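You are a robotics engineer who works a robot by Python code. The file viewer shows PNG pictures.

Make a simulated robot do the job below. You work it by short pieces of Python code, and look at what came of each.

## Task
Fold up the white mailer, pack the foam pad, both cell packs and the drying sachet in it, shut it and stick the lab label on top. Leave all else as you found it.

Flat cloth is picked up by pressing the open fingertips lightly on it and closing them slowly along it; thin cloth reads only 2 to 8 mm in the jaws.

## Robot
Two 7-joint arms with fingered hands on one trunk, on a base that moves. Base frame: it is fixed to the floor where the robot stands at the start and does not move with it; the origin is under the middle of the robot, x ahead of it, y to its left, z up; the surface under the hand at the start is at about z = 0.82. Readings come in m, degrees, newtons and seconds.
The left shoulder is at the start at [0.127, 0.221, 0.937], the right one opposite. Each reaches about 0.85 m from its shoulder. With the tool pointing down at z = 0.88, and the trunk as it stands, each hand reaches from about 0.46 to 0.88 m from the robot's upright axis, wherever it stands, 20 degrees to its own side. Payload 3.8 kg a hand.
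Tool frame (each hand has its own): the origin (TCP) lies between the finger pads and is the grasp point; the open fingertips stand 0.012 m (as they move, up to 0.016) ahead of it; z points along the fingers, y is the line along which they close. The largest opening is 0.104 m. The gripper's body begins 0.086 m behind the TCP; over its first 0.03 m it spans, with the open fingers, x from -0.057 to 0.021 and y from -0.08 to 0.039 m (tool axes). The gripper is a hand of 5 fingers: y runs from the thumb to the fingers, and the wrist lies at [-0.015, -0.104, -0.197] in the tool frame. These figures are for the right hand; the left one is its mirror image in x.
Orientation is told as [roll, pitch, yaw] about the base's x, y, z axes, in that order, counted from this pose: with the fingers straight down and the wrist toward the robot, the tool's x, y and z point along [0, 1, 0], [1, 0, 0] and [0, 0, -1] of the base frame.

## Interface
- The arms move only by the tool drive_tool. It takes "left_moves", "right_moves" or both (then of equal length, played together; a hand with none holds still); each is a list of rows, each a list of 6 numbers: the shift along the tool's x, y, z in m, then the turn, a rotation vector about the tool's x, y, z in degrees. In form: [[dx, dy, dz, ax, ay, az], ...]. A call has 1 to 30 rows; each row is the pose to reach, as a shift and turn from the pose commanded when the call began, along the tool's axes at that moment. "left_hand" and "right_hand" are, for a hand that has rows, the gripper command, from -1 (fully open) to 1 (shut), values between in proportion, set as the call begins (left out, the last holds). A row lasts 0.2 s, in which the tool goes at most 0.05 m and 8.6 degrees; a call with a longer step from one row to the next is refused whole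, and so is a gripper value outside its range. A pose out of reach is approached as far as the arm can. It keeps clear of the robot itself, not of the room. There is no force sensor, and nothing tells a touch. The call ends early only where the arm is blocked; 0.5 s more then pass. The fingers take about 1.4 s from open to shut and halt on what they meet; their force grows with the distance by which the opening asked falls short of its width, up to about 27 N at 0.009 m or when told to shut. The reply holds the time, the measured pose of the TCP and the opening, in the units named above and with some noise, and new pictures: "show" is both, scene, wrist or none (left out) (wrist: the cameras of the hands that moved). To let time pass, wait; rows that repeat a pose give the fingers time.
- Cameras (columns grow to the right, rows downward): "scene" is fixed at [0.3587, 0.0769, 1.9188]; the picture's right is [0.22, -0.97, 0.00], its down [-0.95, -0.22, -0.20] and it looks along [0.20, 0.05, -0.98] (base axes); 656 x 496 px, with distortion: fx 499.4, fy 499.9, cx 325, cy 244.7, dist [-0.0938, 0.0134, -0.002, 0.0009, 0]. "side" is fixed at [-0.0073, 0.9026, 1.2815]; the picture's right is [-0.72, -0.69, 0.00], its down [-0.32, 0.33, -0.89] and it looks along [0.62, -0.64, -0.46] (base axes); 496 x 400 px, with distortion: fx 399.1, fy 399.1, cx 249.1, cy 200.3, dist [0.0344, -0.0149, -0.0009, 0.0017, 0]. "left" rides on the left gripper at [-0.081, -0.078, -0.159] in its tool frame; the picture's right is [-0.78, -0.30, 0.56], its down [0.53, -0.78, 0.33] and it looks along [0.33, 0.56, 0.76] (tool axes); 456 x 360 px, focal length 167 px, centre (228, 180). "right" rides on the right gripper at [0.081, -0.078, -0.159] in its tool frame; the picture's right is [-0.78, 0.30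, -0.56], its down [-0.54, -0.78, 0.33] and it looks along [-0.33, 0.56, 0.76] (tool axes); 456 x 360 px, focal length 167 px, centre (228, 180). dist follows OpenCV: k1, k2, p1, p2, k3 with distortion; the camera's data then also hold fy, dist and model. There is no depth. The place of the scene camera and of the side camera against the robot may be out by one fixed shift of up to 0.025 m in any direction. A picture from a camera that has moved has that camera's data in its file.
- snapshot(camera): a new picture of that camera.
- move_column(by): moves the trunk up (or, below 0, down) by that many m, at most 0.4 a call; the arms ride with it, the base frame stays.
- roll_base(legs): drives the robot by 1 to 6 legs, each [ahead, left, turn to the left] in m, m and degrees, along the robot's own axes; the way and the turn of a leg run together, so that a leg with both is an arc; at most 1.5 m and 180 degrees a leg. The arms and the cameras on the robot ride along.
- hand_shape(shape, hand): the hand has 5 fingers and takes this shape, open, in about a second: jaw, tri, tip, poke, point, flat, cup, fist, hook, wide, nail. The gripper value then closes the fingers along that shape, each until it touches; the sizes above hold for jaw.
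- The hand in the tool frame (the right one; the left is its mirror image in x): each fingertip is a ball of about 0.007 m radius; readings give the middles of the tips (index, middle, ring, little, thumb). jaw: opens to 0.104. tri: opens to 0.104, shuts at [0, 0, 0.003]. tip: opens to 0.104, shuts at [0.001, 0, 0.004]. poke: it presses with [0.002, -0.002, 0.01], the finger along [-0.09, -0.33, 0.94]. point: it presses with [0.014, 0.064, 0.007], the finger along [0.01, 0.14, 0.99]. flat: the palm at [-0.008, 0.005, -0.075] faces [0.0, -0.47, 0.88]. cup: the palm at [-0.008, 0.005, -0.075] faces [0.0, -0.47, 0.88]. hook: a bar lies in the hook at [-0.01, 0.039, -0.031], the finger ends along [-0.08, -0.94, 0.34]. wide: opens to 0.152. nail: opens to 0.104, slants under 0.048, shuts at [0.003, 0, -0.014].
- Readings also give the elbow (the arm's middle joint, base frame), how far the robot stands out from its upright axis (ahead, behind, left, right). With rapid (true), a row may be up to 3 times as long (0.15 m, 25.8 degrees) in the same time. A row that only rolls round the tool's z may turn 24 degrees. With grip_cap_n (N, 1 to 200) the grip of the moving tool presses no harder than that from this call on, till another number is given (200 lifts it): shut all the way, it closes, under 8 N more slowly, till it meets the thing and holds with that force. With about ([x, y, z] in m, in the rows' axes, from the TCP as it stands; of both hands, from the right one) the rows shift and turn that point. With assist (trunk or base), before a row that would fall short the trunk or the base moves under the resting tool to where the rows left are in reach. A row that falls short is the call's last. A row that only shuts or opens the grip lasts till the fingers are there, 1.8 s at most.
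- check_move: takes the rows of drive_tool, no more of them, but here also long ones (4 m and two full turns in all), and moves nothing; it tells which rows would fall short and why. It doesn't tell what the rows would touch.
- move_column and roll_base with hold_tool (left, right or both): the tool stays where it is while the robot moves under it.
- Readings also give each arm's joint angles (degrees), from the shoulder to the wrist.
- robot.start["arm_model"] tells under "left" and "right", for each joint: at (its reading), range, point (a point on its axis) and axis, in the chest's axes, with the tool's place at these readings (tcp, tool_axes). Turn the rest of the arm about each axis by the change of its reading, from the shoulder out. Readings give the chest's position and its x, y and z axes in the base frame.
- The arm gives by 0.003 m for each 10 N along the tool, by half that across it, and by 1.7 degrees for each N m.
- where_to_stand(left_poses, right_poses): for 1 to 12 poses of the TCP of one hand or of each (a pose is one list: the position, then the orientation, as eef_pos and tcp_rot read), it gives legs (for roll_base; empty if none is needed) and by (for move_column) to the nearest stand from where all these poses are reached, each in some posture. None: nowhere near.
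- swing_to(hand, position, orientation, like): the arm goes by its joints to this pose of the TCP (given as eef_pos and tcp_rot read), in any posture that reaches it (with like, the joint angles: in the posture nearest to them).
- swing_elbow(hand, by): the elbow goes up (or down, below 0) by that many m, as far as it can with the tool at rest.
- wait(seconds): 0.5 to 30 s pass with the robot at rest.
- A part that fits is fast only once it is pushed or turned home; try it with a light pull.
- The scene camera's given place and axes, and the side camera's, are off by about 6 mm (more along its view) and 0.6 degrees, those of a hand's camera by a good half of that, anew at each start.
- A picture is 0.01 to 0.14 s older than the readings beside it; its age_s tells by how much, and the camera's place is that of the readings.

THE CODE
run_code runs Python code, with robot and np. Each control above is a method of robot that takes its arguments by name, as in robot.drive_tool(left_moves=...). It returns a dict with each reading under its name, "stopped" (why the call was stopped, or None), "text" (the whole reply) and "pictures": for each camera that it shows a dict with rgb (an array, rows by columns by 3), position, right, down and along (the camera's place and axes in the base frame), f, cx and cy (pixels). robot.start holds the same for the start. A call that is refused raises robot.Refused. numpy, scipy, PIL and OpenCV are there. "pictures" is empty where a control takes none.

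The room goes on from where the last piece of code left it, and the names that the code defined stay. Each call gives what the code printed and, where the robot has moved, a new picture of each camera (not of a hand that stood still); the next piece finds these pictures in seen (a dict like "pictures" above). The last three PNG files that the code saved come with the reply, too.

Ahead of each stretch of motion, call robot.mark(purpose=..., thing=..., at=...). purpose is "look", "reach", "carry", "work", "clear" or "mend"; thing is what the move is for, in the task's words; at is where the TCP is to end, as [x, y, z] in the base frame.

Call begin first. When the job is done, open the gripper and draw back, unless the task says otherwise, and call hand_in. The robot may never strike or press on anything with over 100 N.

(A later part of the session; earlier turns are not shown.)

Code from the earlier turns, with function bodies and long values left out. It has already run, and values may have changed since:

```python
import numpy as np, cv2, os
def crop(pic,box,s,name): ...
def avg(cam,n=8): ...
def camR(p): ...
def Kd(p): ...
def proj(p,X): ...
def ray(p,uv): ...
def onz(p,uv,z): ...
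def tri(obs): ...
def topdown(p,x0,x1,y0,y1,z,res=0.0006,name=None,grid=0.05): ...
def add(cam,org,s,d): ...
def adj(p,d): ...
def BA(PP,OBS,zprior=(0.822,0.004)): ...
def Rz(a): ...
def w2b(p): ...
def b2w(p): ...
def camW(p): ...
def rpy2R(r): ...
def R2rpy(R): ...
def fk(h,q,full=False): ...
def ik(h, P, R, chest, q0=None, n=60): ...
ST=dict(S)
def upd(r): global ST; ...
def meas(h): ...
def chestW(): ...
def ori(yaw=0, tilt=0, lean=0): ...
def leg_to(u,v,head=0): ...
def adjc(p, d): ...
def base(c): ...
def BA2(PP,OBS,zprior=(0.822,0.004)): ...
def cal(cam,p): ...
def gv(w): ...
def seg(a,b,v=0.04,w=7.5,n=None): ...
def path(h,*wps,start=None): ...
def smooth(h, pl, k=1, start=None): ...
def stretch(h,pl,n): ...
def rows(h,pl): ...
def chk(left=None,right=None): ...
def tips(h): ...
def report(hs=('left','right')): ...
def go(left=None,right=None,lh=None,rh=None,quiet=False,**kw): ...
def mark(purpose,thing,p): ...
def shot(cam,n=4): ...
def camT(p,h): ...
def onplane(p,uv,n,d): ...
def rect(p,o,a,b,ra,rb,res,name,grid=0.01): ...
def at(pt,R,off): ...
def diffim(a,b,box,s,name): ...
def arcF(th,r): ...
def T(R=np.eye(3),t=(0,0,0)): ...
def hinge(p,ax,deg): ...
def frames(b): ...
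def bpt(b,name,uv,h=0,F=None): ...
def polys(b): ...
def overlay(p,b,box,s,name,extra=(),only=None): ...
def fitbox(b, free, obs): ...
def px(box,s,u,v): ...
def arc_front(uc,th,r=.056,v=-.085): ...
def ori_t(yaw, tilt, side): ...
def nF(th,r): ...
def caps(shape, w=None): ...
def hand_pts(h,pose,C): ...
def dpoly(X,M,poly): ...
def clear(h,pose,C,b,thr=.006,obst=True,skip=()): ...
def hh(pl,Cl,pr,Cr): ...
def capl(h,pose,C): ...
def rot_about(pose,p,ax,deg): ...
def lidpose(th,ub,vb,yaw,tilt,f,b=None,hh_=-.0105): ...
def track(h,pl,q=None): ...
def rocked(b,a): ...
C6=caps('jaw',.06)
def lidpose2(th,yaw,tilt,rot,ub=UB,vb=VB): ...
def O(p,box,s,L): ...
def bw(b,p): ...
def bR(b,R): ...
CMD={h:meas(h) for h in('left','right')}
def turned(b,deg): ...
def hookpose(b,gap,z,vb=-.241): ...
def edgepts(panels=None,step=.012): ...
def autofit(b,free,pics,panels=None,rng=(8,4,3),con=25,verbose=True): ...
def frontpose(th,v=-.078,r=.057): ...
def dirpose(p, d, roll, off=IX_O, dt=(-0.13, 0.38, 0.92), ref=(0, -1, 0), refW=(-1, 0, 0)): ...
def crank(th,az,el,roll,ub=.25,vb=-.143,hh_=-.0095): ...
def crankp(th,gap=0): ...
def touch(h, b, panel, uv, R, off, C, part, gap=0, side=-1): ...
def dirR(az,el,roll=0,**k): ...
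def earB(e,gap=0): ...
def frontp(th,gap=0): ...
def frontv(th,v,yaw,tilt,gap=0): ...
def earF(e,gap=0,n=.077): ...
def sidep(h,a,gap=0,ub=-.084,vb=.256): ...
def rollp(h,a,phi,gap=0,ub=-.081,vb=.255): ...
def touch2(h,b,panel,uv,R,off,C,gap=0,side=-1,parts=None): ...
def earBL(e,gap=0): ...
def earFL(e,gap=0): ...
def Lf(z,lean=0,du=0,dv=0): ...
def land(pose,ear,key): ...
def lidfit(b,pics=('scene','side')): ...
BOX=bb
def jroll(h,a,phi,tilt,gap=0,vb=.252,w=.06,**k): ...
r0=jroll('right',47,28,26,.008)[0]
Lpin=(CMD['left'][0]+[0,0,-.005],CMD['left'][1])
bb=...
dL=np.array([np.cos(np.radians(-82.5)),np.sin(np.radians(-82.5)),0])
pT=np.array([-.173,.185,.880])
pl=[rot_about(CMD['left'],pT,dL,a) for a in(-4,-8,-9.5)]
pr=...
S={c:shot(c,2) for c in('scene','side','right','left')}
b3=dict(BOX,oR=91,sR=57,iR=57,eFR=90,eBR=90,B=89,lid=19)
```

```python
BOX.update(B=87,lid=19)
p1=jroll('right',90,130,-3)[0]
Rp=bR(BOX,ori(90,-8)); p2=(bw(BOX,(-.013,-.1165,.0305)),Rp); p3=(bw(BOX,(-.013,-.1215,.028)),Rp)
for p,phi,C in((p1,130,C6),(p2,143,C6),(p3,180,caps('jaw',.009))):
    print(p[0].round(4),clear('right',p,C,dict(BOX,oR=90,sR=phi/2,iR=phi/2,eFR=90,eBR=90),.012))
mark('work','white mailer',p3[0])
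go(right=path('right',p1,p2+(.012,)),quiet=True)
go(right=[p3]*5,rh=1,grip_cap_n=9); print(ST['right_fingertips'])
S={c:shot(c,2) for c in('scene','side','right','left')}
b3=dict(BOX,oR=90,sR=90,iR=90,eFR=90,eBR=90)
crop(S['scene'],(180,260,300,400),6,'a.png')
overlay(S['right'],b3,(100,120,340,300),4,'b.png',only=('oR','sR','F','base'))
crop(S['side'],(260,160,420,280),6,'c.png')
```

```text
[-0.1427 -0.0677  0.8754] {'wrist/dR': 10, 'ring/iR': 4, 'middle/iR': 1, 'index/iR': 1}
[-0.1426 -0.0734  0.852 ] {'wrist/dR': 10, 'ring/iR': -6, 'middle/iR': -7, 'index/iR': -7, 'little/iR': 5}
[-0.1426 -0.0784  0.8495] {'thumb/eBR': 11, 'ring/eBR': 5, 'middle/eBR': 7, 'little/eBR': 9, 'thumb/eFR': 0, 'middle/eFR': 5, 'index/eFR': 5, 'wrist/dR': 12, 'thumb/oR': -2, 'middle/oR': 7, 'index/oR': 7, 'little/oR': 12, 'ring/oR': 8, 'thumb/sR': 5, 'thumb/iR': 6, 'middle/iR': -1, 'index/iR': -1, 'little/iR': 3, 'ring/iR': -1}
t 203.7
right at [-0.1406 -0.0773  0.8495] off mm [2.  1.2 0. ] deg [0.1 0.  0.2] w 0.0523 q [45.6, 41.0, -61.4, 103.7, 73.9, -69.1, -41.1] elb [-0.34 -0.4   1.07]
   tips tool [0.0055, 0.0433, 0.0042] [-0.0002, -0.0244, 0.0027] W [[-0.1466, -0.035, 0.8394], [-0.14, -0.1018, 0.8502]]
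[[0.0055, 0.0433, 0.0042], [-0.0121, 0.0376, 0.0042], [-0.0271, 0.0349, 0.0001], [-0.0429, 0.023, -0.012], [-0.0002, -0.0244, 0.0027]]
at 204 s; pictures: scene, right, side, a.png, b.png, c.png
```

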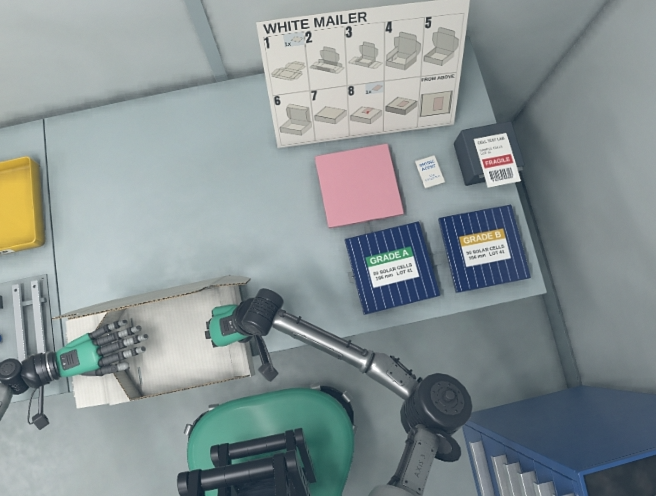

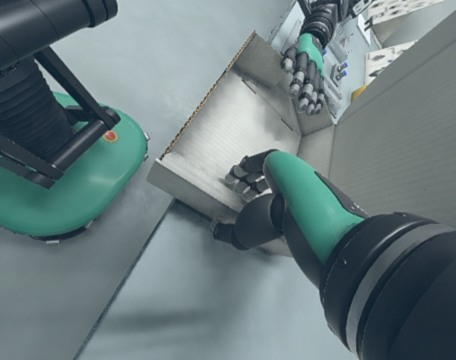

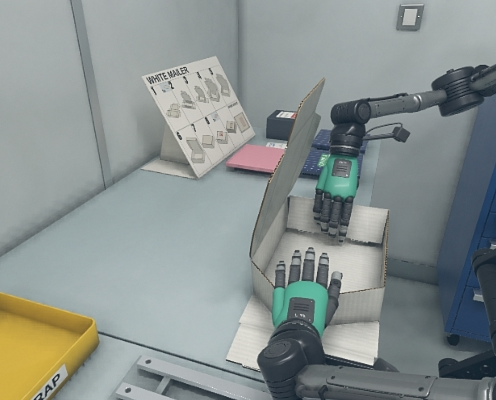

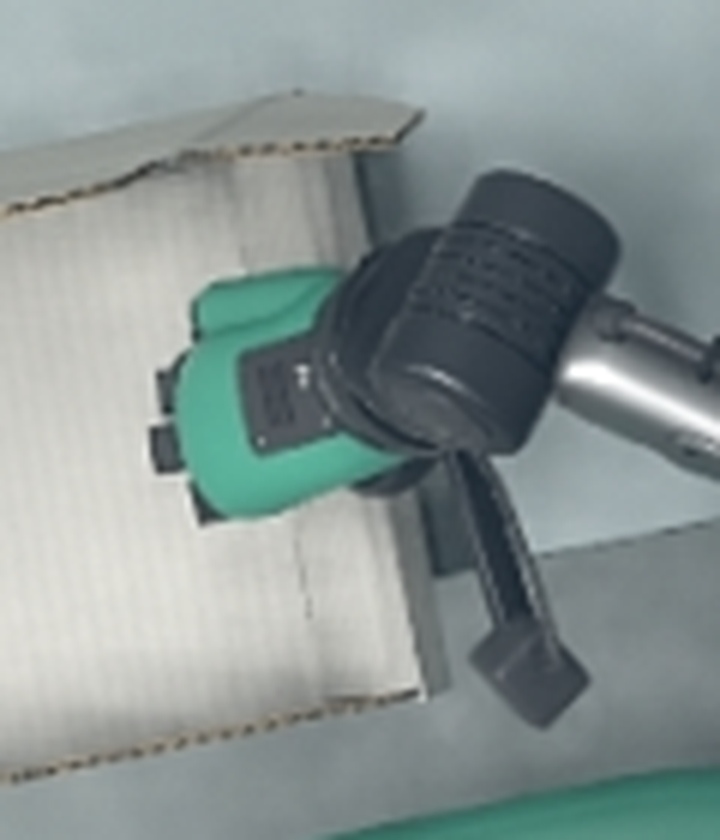

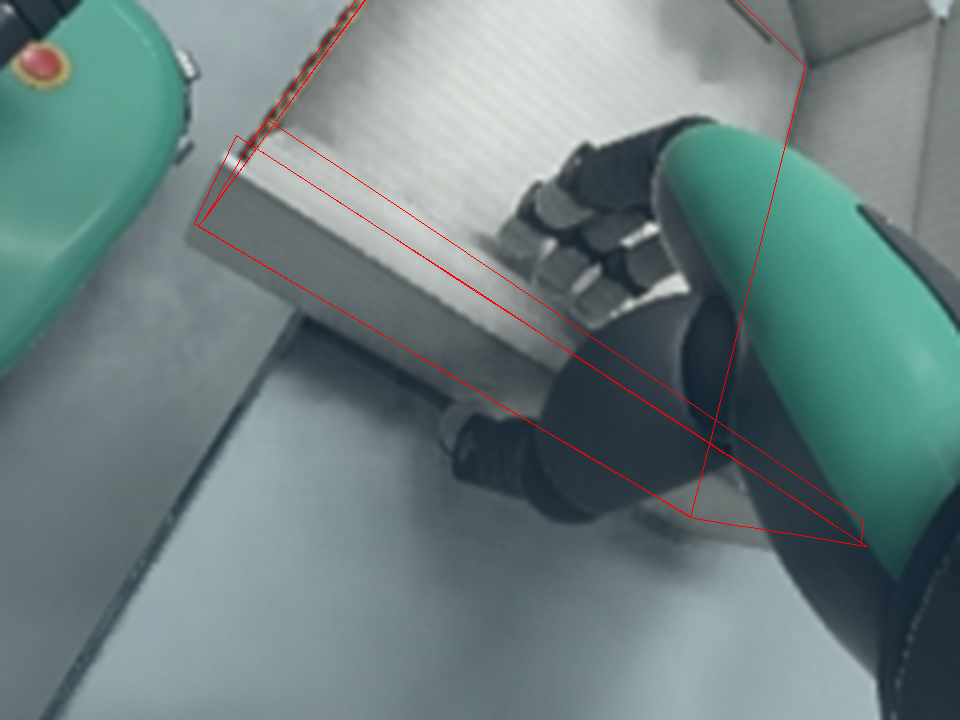

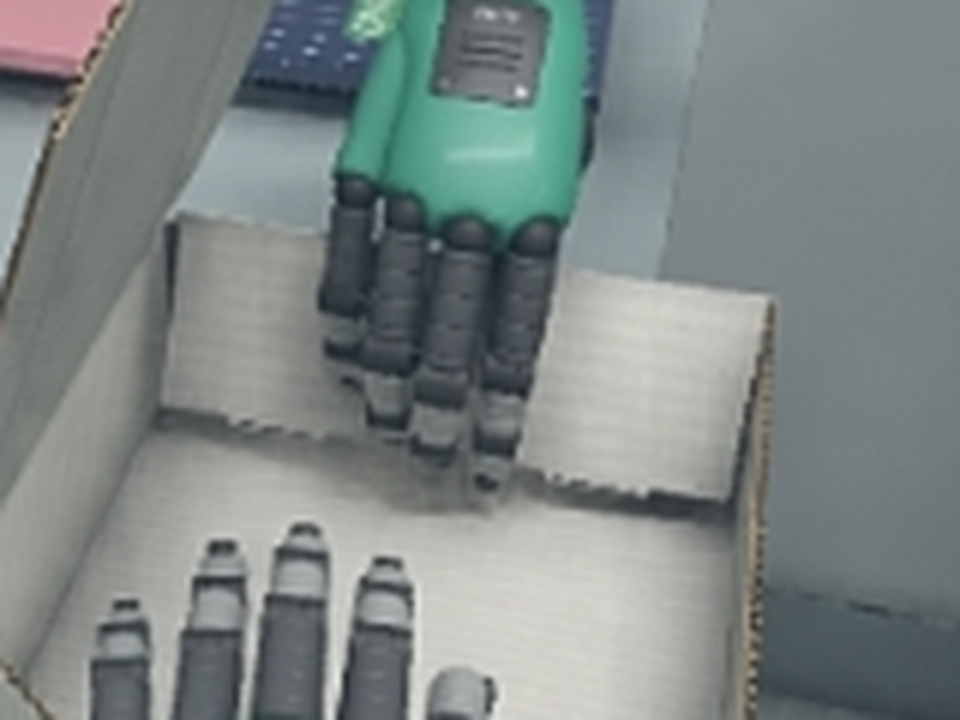

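```python
go(right=[p3]*3,rh=1,grip_cap_n=20); print(ST['right_fingertips']); report(('left',))
S={c:shot(c,2) for c in('scene','side','right','left')}
crop(S['scene'],(180,260,300,400),6,'a.png')
overlay(S['right'],b3,(100,120,340,300),4,'b.png',only=('oR','sR','F','base'))
crop(S['side'],(260,160,420,280),6,'c.png')
```

```text
t 205.8
right at [-0.1418 -0.0798  0.8495] off mm [ 0.7 -1.3  0. ] deg [0.1 0.  0.1] w 0.0501 q [45.6, 41.0, -61.3, 103.6, 73.9, -69.1, -41.1] elb [-0.34 -0.4   1.07]
   tips tool [0.0063, 0.0443, 0.0057] [0.0002, -0.0145, 0.0026] W [[-0.1486, -0.0367, 0.8378], [-0.1418, -0.0945, 0.8489]]
[[0.0063, 0.0443, 0.0057], [-0.011, 0.0383, 0.0035], [-0.0264, 0.0385, 0.0003], [-0.0419, 0.0402, -0.0116], [0.0002, -0.0145, 0.0026]]
left at [-0.137   0.1829  0.8159] off mm [ 3.6 -1.1  5.7] deg [-0.   0.1  0.2] w 0.0962 q [36.3, 59.6, -66.4, 78.8, 154.4, -58.9, -112.8] elb [-0.41  0.45  1.1 ]
   tips tool [-0.012, 0.0962, -0.0253] [-0.0337, 0.0591, -0.0466] W [[-0.1359, 0.1184, 0.8925], [-0.1631, 0.1578, 0.89]]
at 206 s; pictures: scene, side, a.png, b.png, c.png
```

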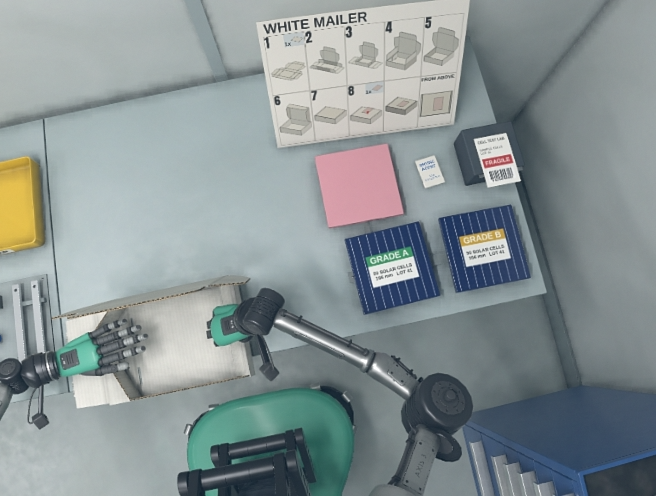

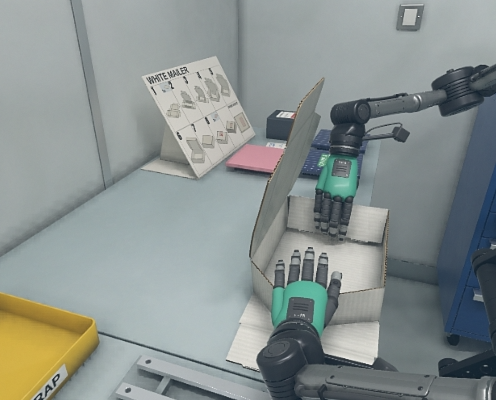

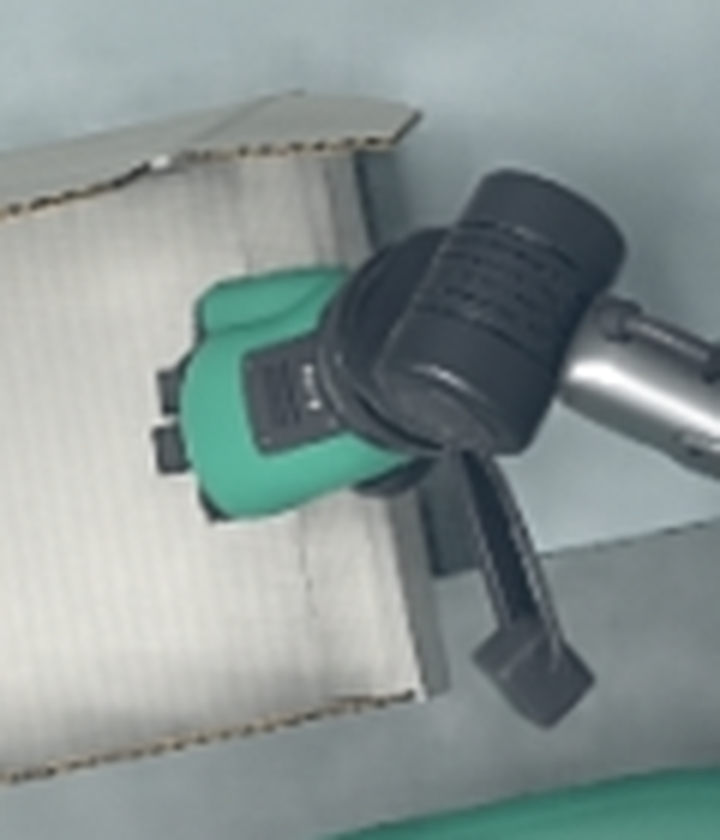

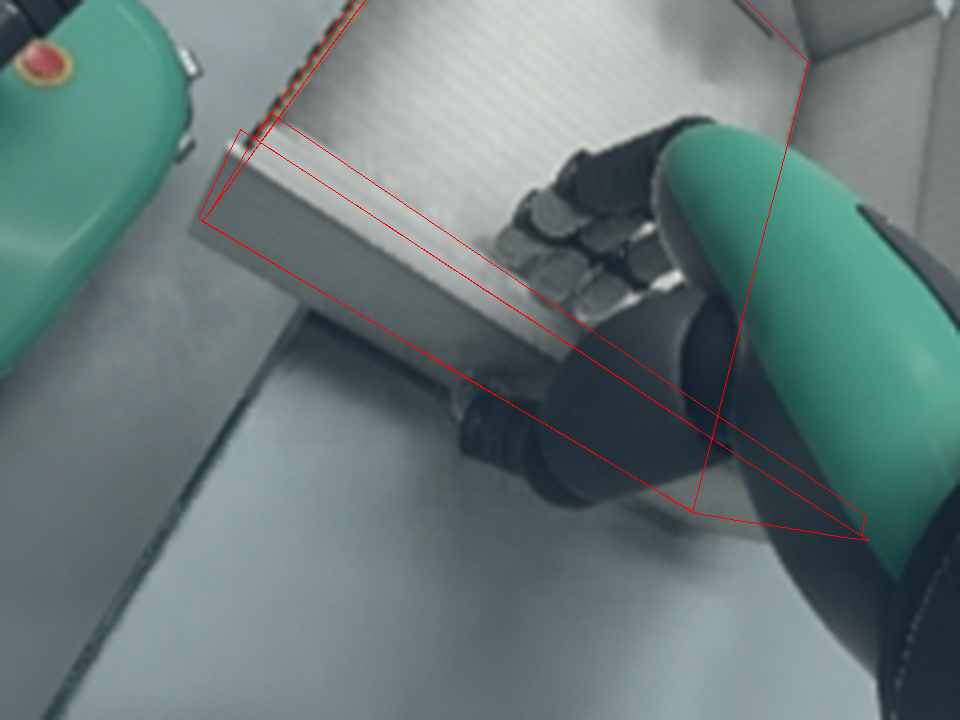

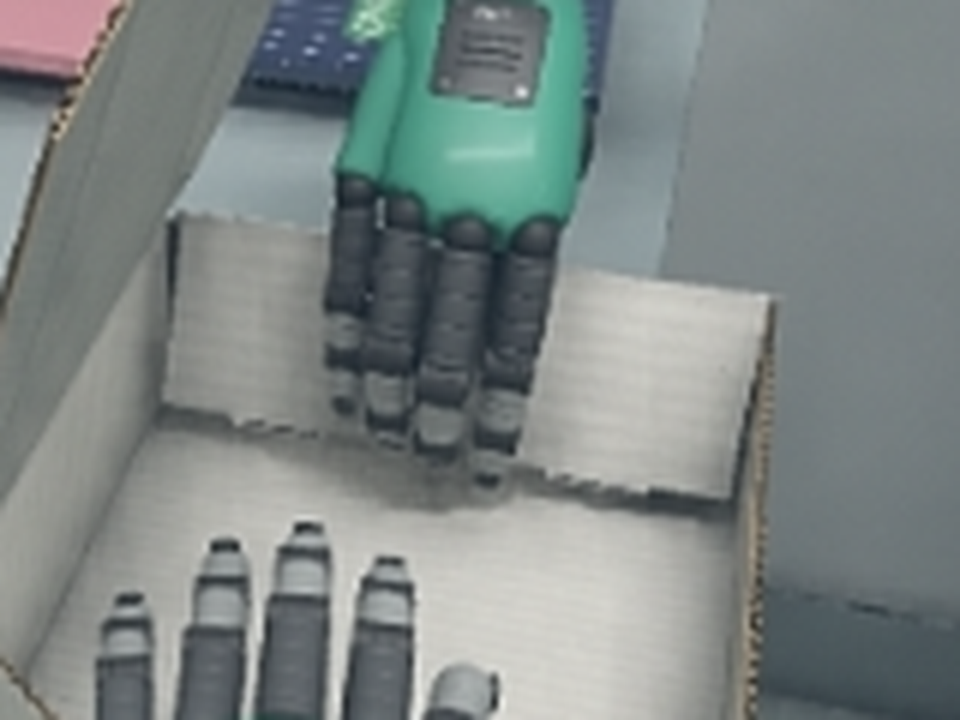

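```python
S={c:shot(c,8) for c in('scene','side','right','left')}
b3=dict(BOX,oR=90,sR=85,iR=65,eFR=90,eBR=90,F=91,B=87)
overlay(S['side'],b3,(280,190,400,260),8,'c.png',only=('iR','base'))
overlay(S['scene'],b3,(200,330,270,395),12,'a.png',only=('iR','sR','oR'))
crop(S['right'],(140,130,240,230),9,'b.png')
```

```text
at 208 s; pictures: c.png, a.png, b.png
```

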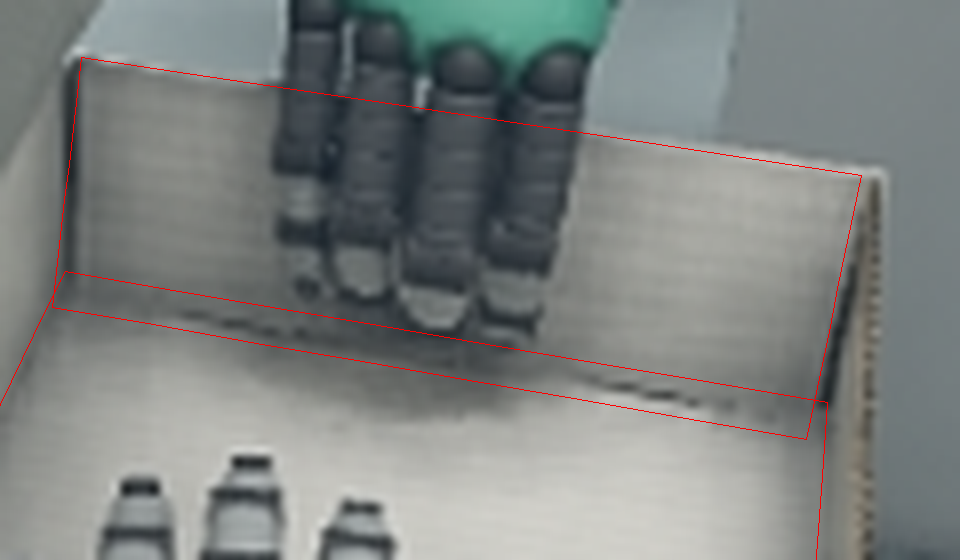

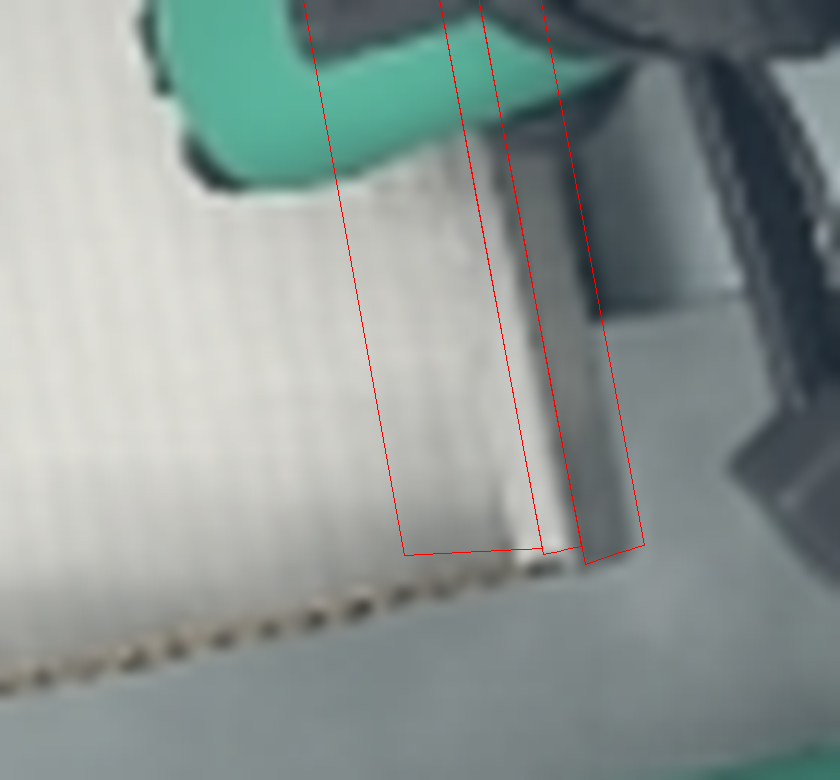

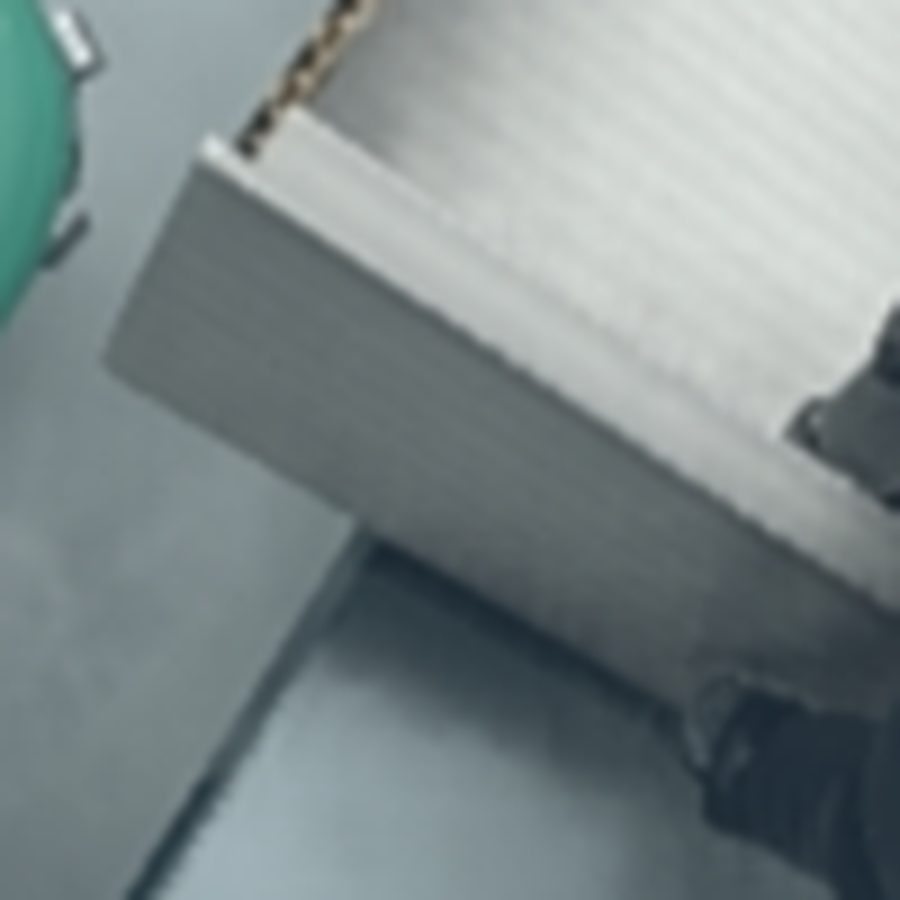

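```python
r=robot.snapshot(camera='side'); print(r['text']); print(list(r.keys())); print(ST['text'])
```

```text
taken
['stopped', 'text', 'taken', 'pictures']
time: 205.8
left_eef_pos: [0.2367, 0.4912, 0.8159]
left_tcp_rot: [-4.4, -35.0, -55.3]
left_width: 0.0962
left_shape: flat
left_fingertips: [[-0.012, 0.0962, -0.0253], [0.0109, 0.1061, -0.0194], [0.0323, 0.0979, -0.0233], [0.0565, 0.0767, -0.0373], [-0.0337, 0.0591, -0.0466]]
left_joint angles: [36.3, 59.6, -66.4, 78.8, 154.4, -58.9, -112.8]
left_elbow: [-0.1243, 0.6238, 1.0976]
right_eef_pos: [0.3425, 0.2507, 0.8495]
right_tcp_rot: [0.0, 7.9, 115.5]
right_width: 0.0501
right_shape: jaw
right_fingertips: [[0.0063, 0.0443, 0.0057], [-0.011, 0.0383, 0.0035], [-0.0264, 0.0385, 0.0003], [-0.0419, 0.0402, -0.0116], [0.0002, -0.0145, 0.0026]]
right_joint angles: [45.6, 41.0, -61.3, 103.6, 73.9, -69.1, -41.1]
right_elbow: [0.2961, -0.1243, 1.0668]
right joints allow a turn about the tool's z of: [150.0, -150.0]
trunk travel left (down, up): [-0.307, 0.15]
robot x, y, heading: [-0.0472, 0.148, 24.5]
stands out: [0.475, 0.365, 0.526, 0.47]
chest position: [-0.0606, 0.1433, 1.237]
chest axes: [[0.9077, 0.4155, -0.0596], [-0.4162, 0.9093, 0.0006], [0.0544, 0.0243, 0.9982]]
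at 208 s; pictures: none, as the robot has not moved
```

```python
pd=(p3[0]+[0,0,-.004],p3[1])
go(right=[pd,pd]); print(ST['text'][:60], ST['right_fingertips'], tips('right').round(4))
S={c:shot(c,6) for c in('scene','side','right','left')}
bb=autofit(dict(BOX,v=.045),['u','v','yaw'],[S['scene'],S['side']],panels=['iL','oL'],rng=(6,4,3))
b3=dict(bb,oR=90,sR=90,iR=90,eFR=90,eBR=90,F=91,B=87)
overlay(S['side'],b3,(280,190,400,260),8,'c.png',only=('iR','base'))
overlay(S['right'],b3,(100,120,340,300),4,'b.png',only=('oR','sR','F','base'))
crop(S['side'],(280,190,400,260),8,'a.png')
```

```text
t 209.2
right at [-0.1407 -0.0831  0.8481] off mm [ 1.8 -4.7  2.6] deg [-0.2 -0.1  0.1] w 0.02 q [45.4, 41.3, -61.3, 103.3, 73.9, -69.1, -41.7] elb [-0.35 -0.4   1.07]
   tips tool [0.006, 0.023, 0.0025] [0.0009, -0.0009, 0.0013] W [[-0.147, -0.0608, 0.8423], [-0.1416, -0.0842, 0.8469]]
time: 209.2
left_eef_pos: [0.2353, 0.4925, 0.8162]
left_tcp_ [[0.006, 0.023, 0.0025], [-0.0093, 0.0211, 0.0021], [-0.0282, 0.0261, 0.0], [-0.0422, 0.0357, -0.0119], [0.0009, -0.0009, 0.0013]] [[-0.147  -0.0608  0.8423]
 [-0.1317 -0.0624  0.843 ]
 [-0.1129 -0.0569  0.8444]
 [-0.099  -0.0456  0.8549]
 [-0.1416 -0.0842  0.8469]]
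{'u': -0.1355, 'v': 0.0501, 'yaw': 0.7607} n [21, 22] med 0.3
at 209 s; pictures: scene, right, side, c.png, b.png, a.png
```

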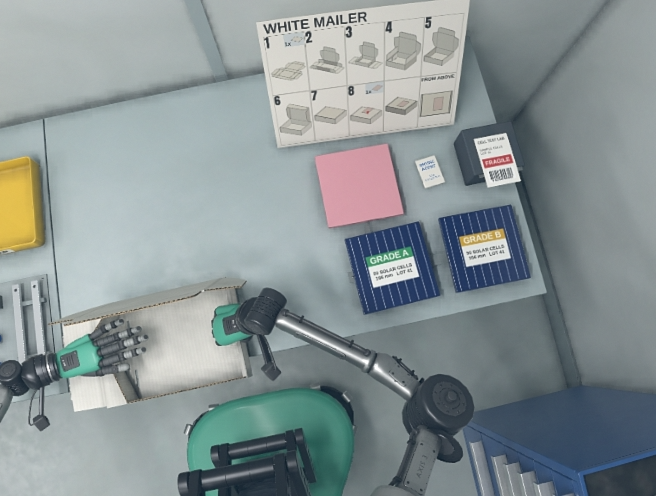

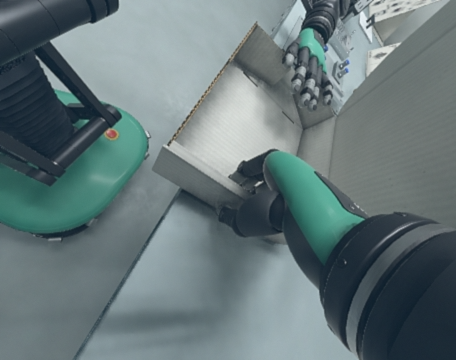

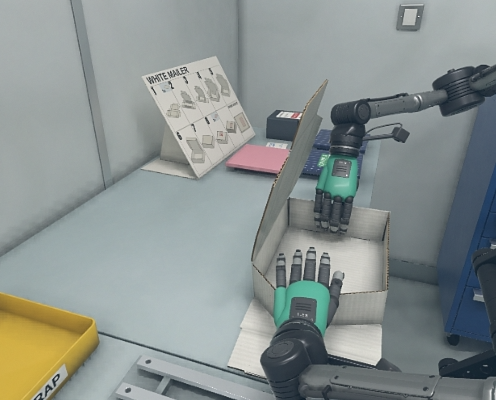

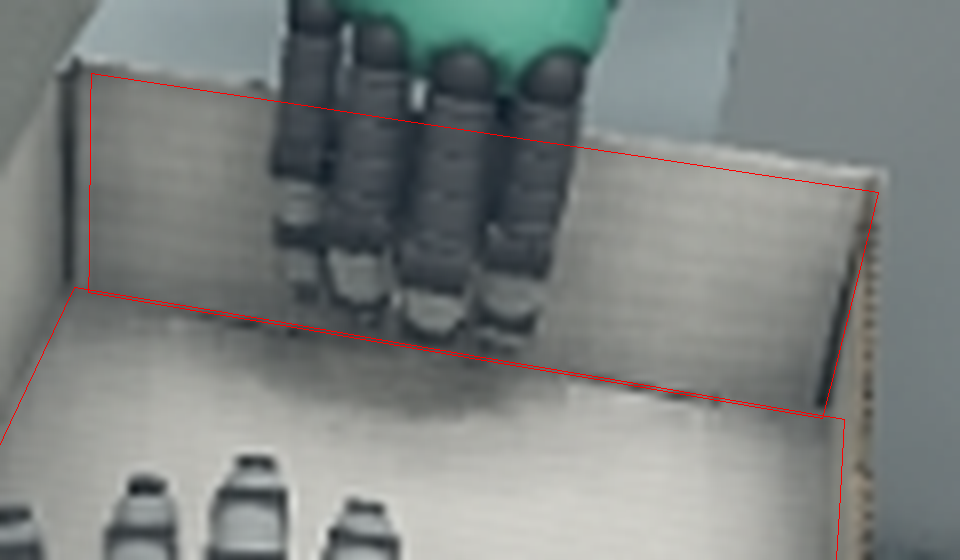

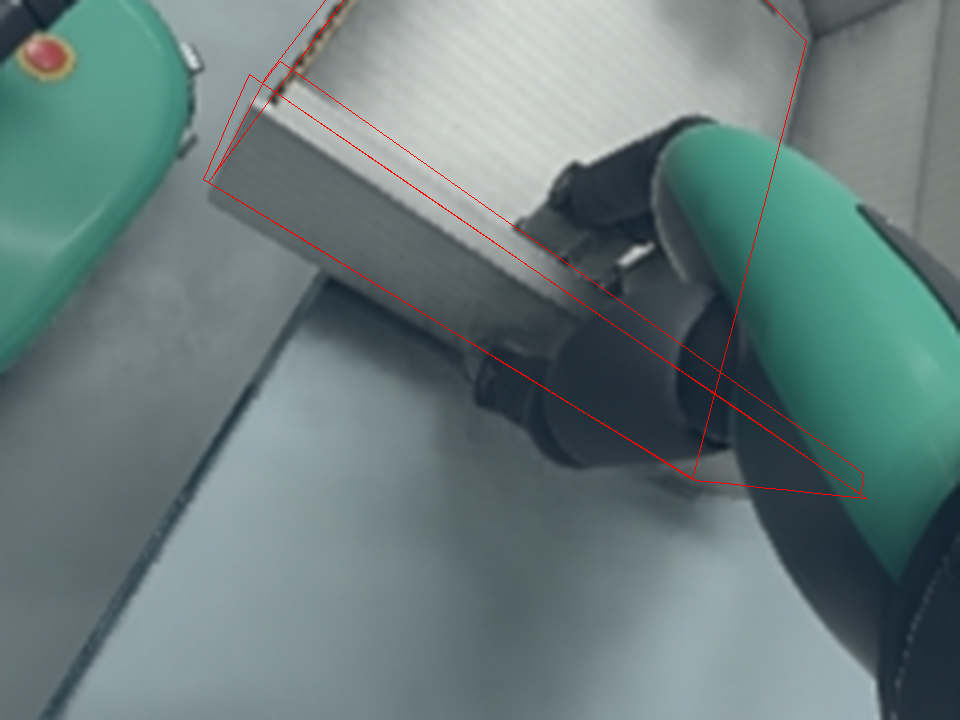

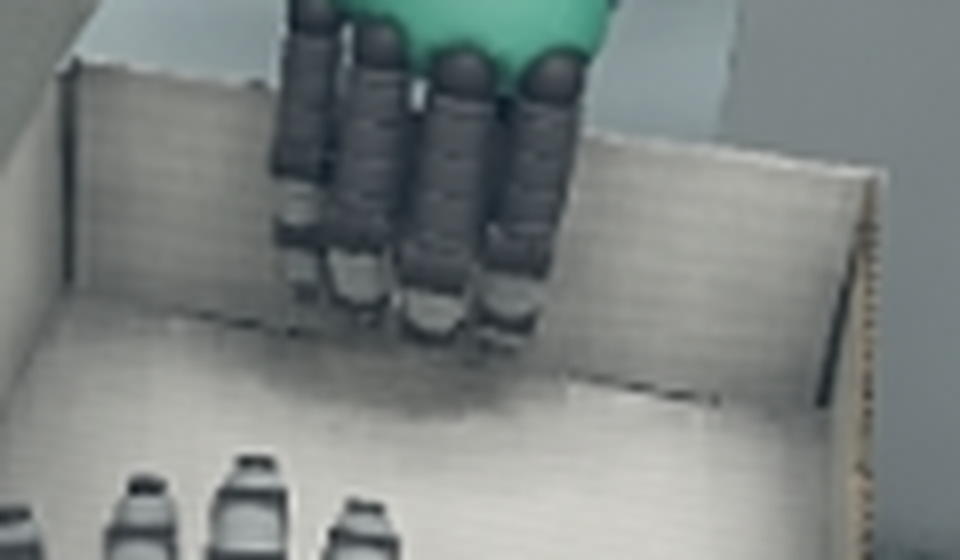

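```python
mark('clear','white mailer',pd[0]+[0,0,.004])
pu=(pd[0]+[0,.004,.004],pd[1])
go(right=[pd,pu,pu],rh=gv(.06),grip_cap_n=200); print(ST['right_fingertips']); report(('left',))
S={c:shot(c,6) for c in('scene','side','right','left')}
bb=autofit(dict(BOX,v=.049,u=-.133),['u','v','yaw'],[S['scene'],S['side']],panels=['iL','oL','F'],rng=(6,4,3))
b3=dict(bb,oR=90,sR=90,iR=90,eFR=90,eBR=90,F=91,B=87)
overlay(S['right'],b3,(100,120,340,300),4,'b.png',only=('oR','sR','F','base'))
crop(S['side'],(280,190,400,260),8,'a.png'); overlay(S['scene'],b3,(20,220,320,440),3.2,'c.png')
```

```text
t 212.3
right at [-0.1414 -0.0745  0.8508] off mm [ 1.2 -0.   1.3] deg [-0.1 -0.   0.2] w 0.0618 q [45.8, 40.2, -61.6, 103.3, 73.5, -69.3, -40.7] elb [-0.34 -0.4   1.06]
   tips tool [0.0062, 0.0415, 0.0042] [0.0001, -0.038, 0.0027] W [[-0.1481, -0.0341, 0.8408], [-0.1409, -0.1125, 0.8535]]
[[0.0062, 0.0415, 0.0042], [-0.0109, 0.0374, 0.003], [-0.0279, 0.0386, -0.0011], [-0.0424, 0.0407, -0.0127], [0.0001, -0.038, 0.0027]]
left at [-0.1358  0.1846  0.8157] off mm [4.8 0.6 5.5] deg [-0.2 -0.   0.3] w 0.0962 q [36.4, 59.6, -66.5, 78.7, 154.4, -59.0, -112.6] elb [-0.41  0.45  1.09]
   tips tool [-0.012, 0.0962, -0.0253] [-0.0361, 0.0585, -0.0478] W [[-0.1348, 0.1203, 0.8925], [-0.1645, 0.1605, 0.8906]]
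{'u': -0.1373, 'v': 0.0468, 'yaw': 0.1833} n [27, 29] med 0.68
at 212 s; pictures: scene, right, side, b.png, a.png, c.png
```

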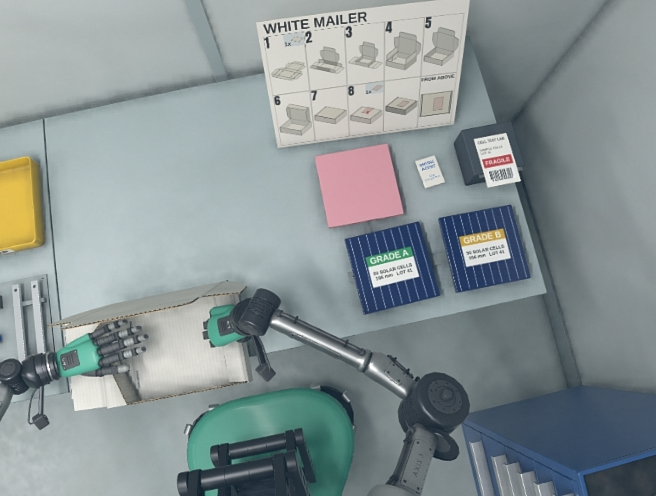

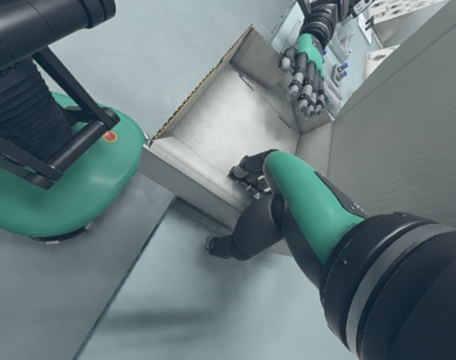

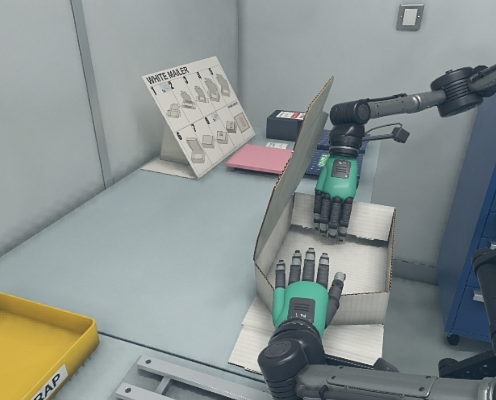

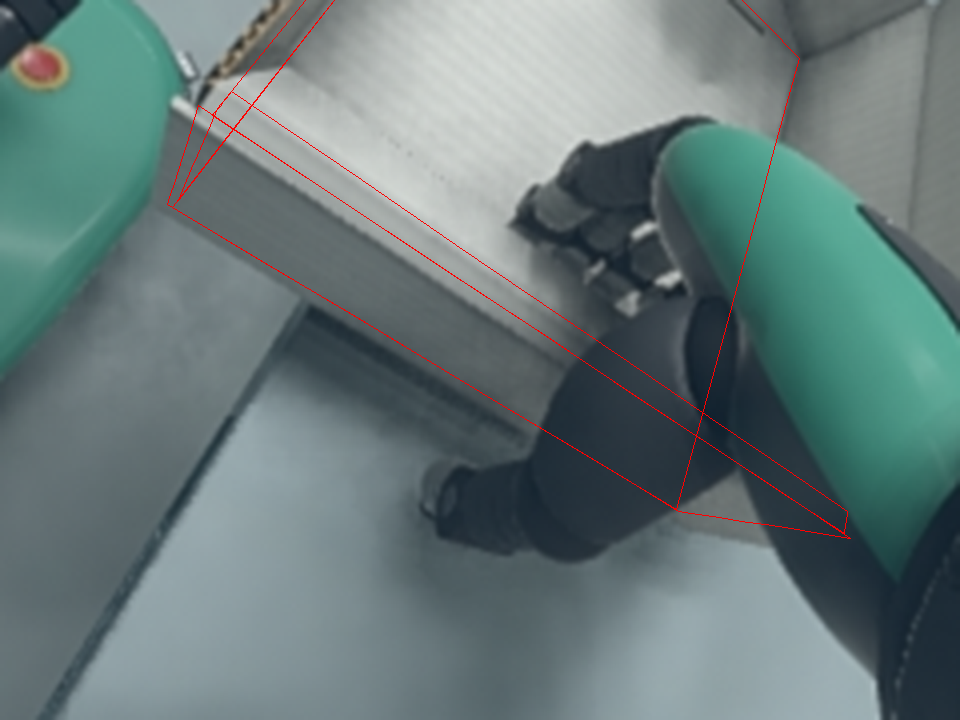

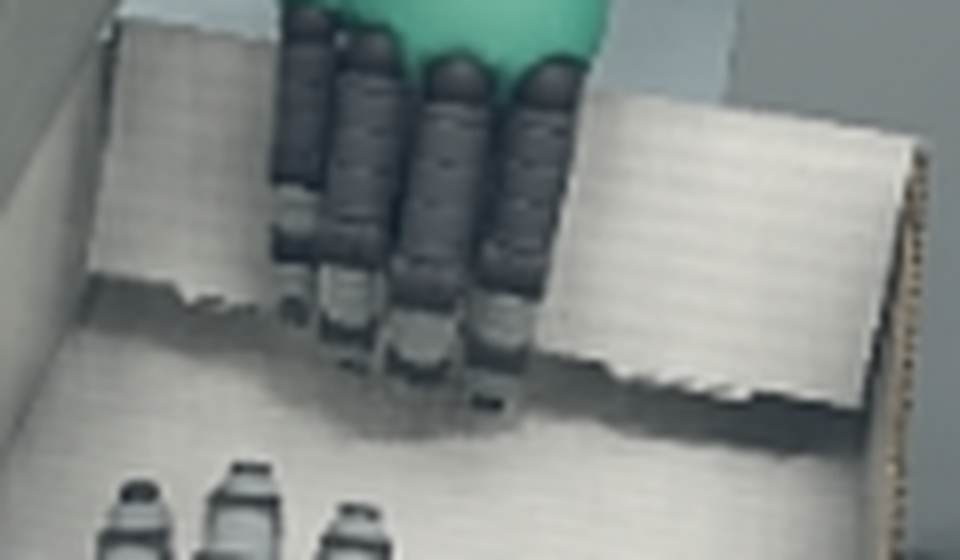

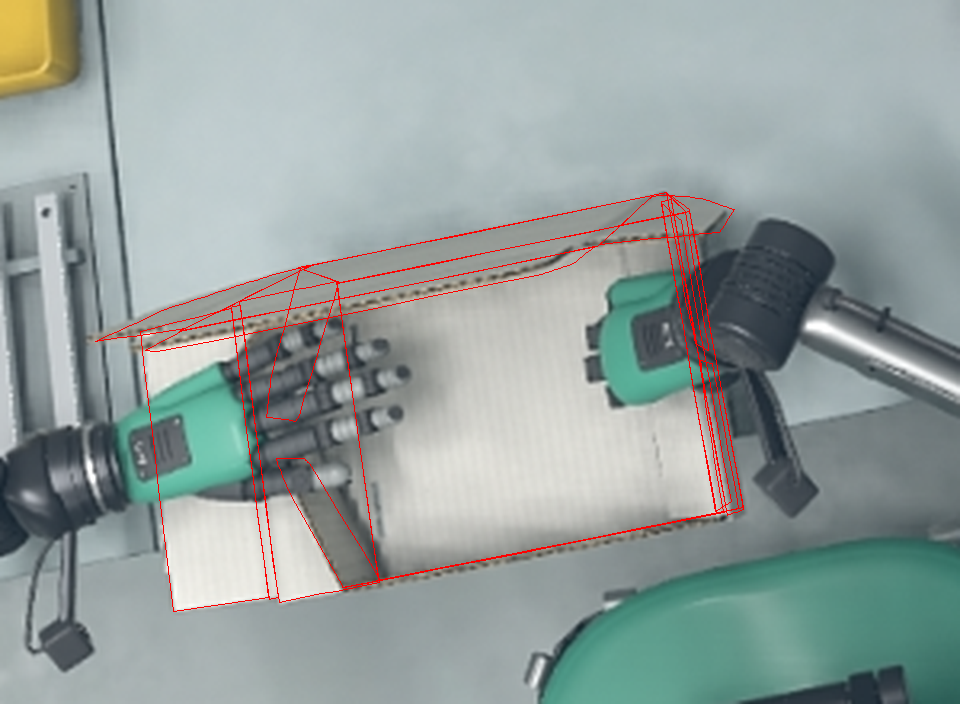

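```python
BOX.update(u=-.136,v=.047,yaw=.4)
p3=(bw(BOX,(-.004,-.130,.029)),bR(BOX,ori(90,-6)))
print(p3[0]-CMD['right'][0])
mark('mend','white mailer',p3[0])
go(right=path('right',p3+(.006,)),quiet=True)
go(right=[p3]*2,rh=1,grip_cap_n=20); print(ST['right_fingertips'])
import time as _t
for i in range(3):
    _t.sleep(.8)
S={c:shot(c,4) for c in('scene','side','right','left')}
bb=autofit(BOX,['u','v','yaw'],[S['scene'],S['side']],panels=['iL','oL'],rng=(6,4,3))
b3=dict(bb,oR=90,sR=90,iR=90,eFR=90,eBR=90,F=91,B=87)
overlay(S['right'],b3,(100,120,340,300),4,'b.png',only=('oR','sR','F','base'))
crop(S['side'],(280,190,400,260),8,'a.png'); overlay(S['scene'],b3,(20,220,320,440),3.2,'c.png')
```

```text
[ 0.00347589 -0.0085918   0.001     ]
t 216.7
right at [-0.1383 -0.0817  0.8492] off mm [ 0.8  1.3 -1.3] deg [0.1 0.4 0.1] w 0.0389 q [44.8, 41.8, -60.1, 102.8, 76.3, -68.1, -43.3] elb [-0.35 -0.41  1.07]
   tips tool [0.0062, 0.0339, 0.005] [0.0015, -0.0128, 0.0011] W [[-0.1448, -0.0486, 0.8408], [-0.1397, -0.0946, 0.8494]]
[[0.0062, 0.0339, 0.005], [-0.0115, 0.0303, 0.0039], [-0.0283, 0.0349, 0.0009], [-0.0433, 0.034, -0.0121], [0.0015, -0.0128, 0.0011]]
{'u': -0.1411, 'v': 0.0442, 'yaw': -0.2407} n [18, 16] med 0.51
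at 217 s; pictures: scene, right, side, b.png, a.png, c.png
```

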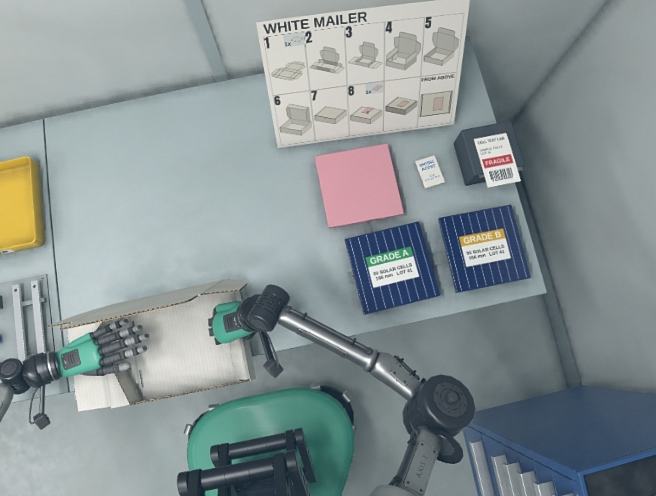

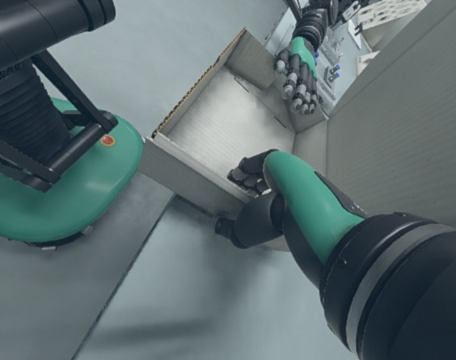

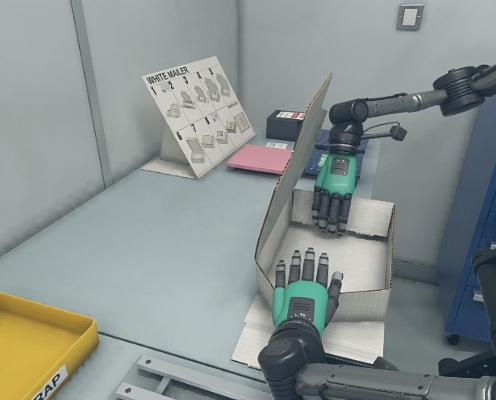

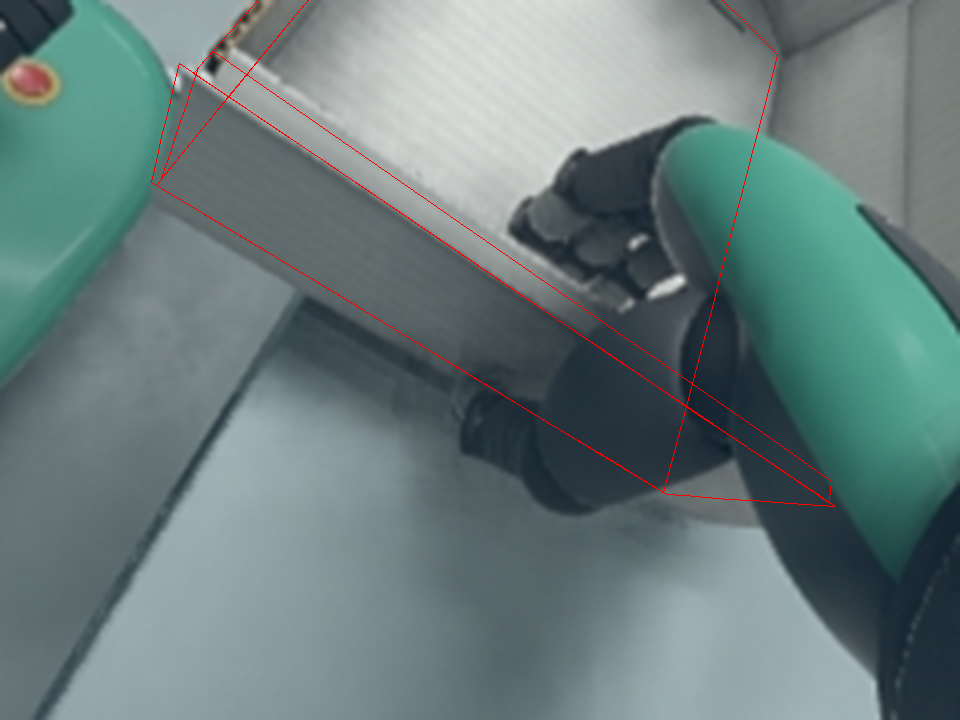

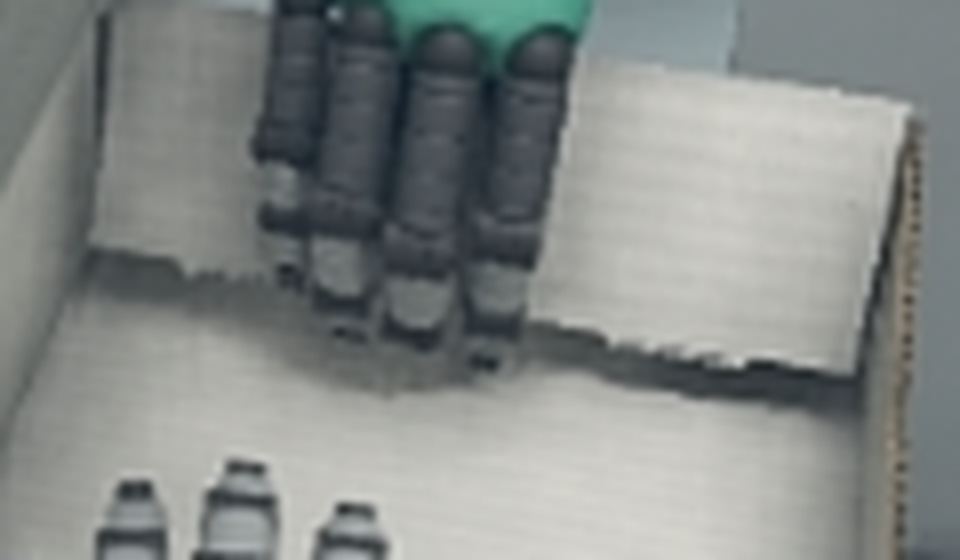

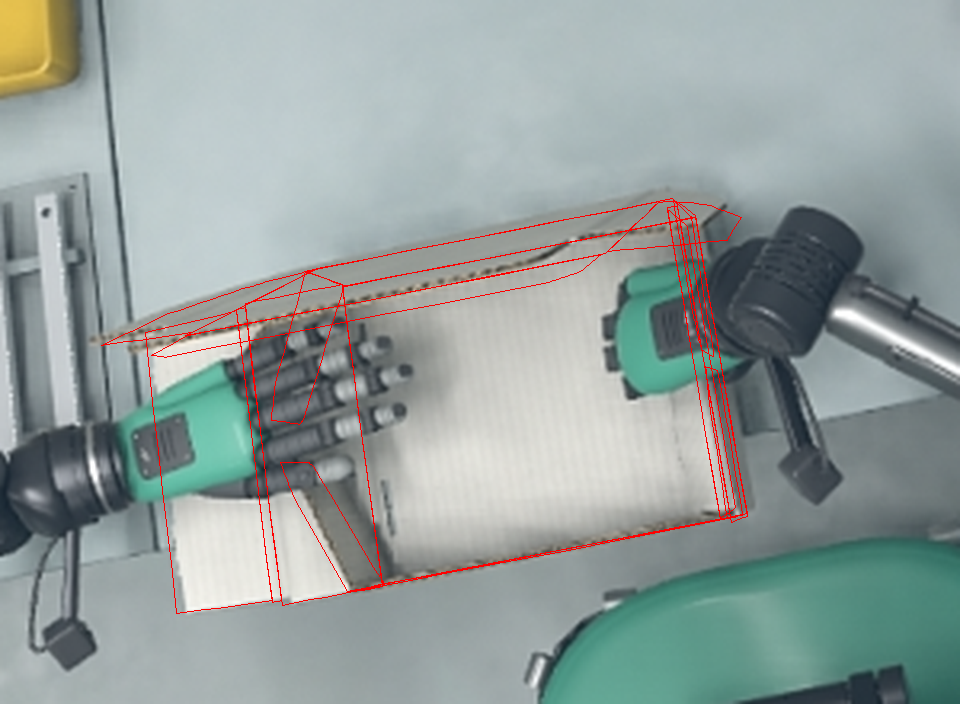

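```python
pl=[(CMD['left'][0]+[0,0,.004],CMD['left'][1]),(CMD['left'][0]+[0,0,.0075],CMD['left'][1])]
pr=[(CMD['right'][0]+[-.004,0,.002],CMD['right'][1]),(CMD['right'][0]+[-.010,0,.004],CMD['right'][1])]
go(pl,pr,rh=gv(.05),grip_cap_n=200); print(ST['right_fingertips'])
S={c:shot(c,4) for c in('scene','side','right','left')}
bb=autofit(dict(BOX,u=-.141),['u','v','yaw'],[S['scene'],S['side']],panels=['iL','oL'],rng=(6,4,3))
b3=dict(bb,oR=90,sR=80,iR=70,eFR=90,eBR=90,F=90,B=87)
overlay(S['right'],b3,(100,120,340,300),4,'b.png',only=('oR','sR','F','base'))
overlay(S['side'],b3,(220,160,420,380),4,'a.png'); overlay(S['scene'],b3,(20,220,320,440),3.2,'c.png')
```

```text
t 218.3
left at [-0.1385  0.1842  0.8186] off mm [2.1 0.2 0.9] deg [ 0.  -0.3  0.1] w 0.0962 q [34.0, 60.1, -63.3, 80.4, 152.5, -58.7, -111.7] elb [-0.41  0.45  1.1 ]
   tips tool [-0.012, 0.0962, -0.0253] [-0.0399, 0.0569, -0.0468] W [[-0.1381, 0.1195, 0.8951], [-0.1716, 0.1601, 0.8917]]
right at [-0.1482 -0.0824  0.8546] off mm [0.9 0.6 0.1] deg [ 0.2  0.  -0.1] w 0.0492 q [44.1, 43.3, -59.8, 106.0, 75.7, -67.8, -41.6] elb [-0.35 -0.41  1.07]
   tips tool [0.0055, 0.0415, 0.0041] [0.0006, -0.0202, 0.0015] W [[-0.1539, -0.0416, 0.8463], [-0.1487, -0.1027, 0.8551]]
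[[0.0055, 0.0415, 0.0041], [-0.0112, 0.0354, 0.0038], [-0.028, 0.0397, 0.0008], [-0.0429, 0.0384, -0.0132], [0.0006, -0.0202, 0.0015]]
{'u': -0.1454, 'v': 0.0517, 'yaw': -0.4922} n [17, 20] med 0.42
at 218 s; pictures: scene, right, left, side, b.png, a.png, c.png
```

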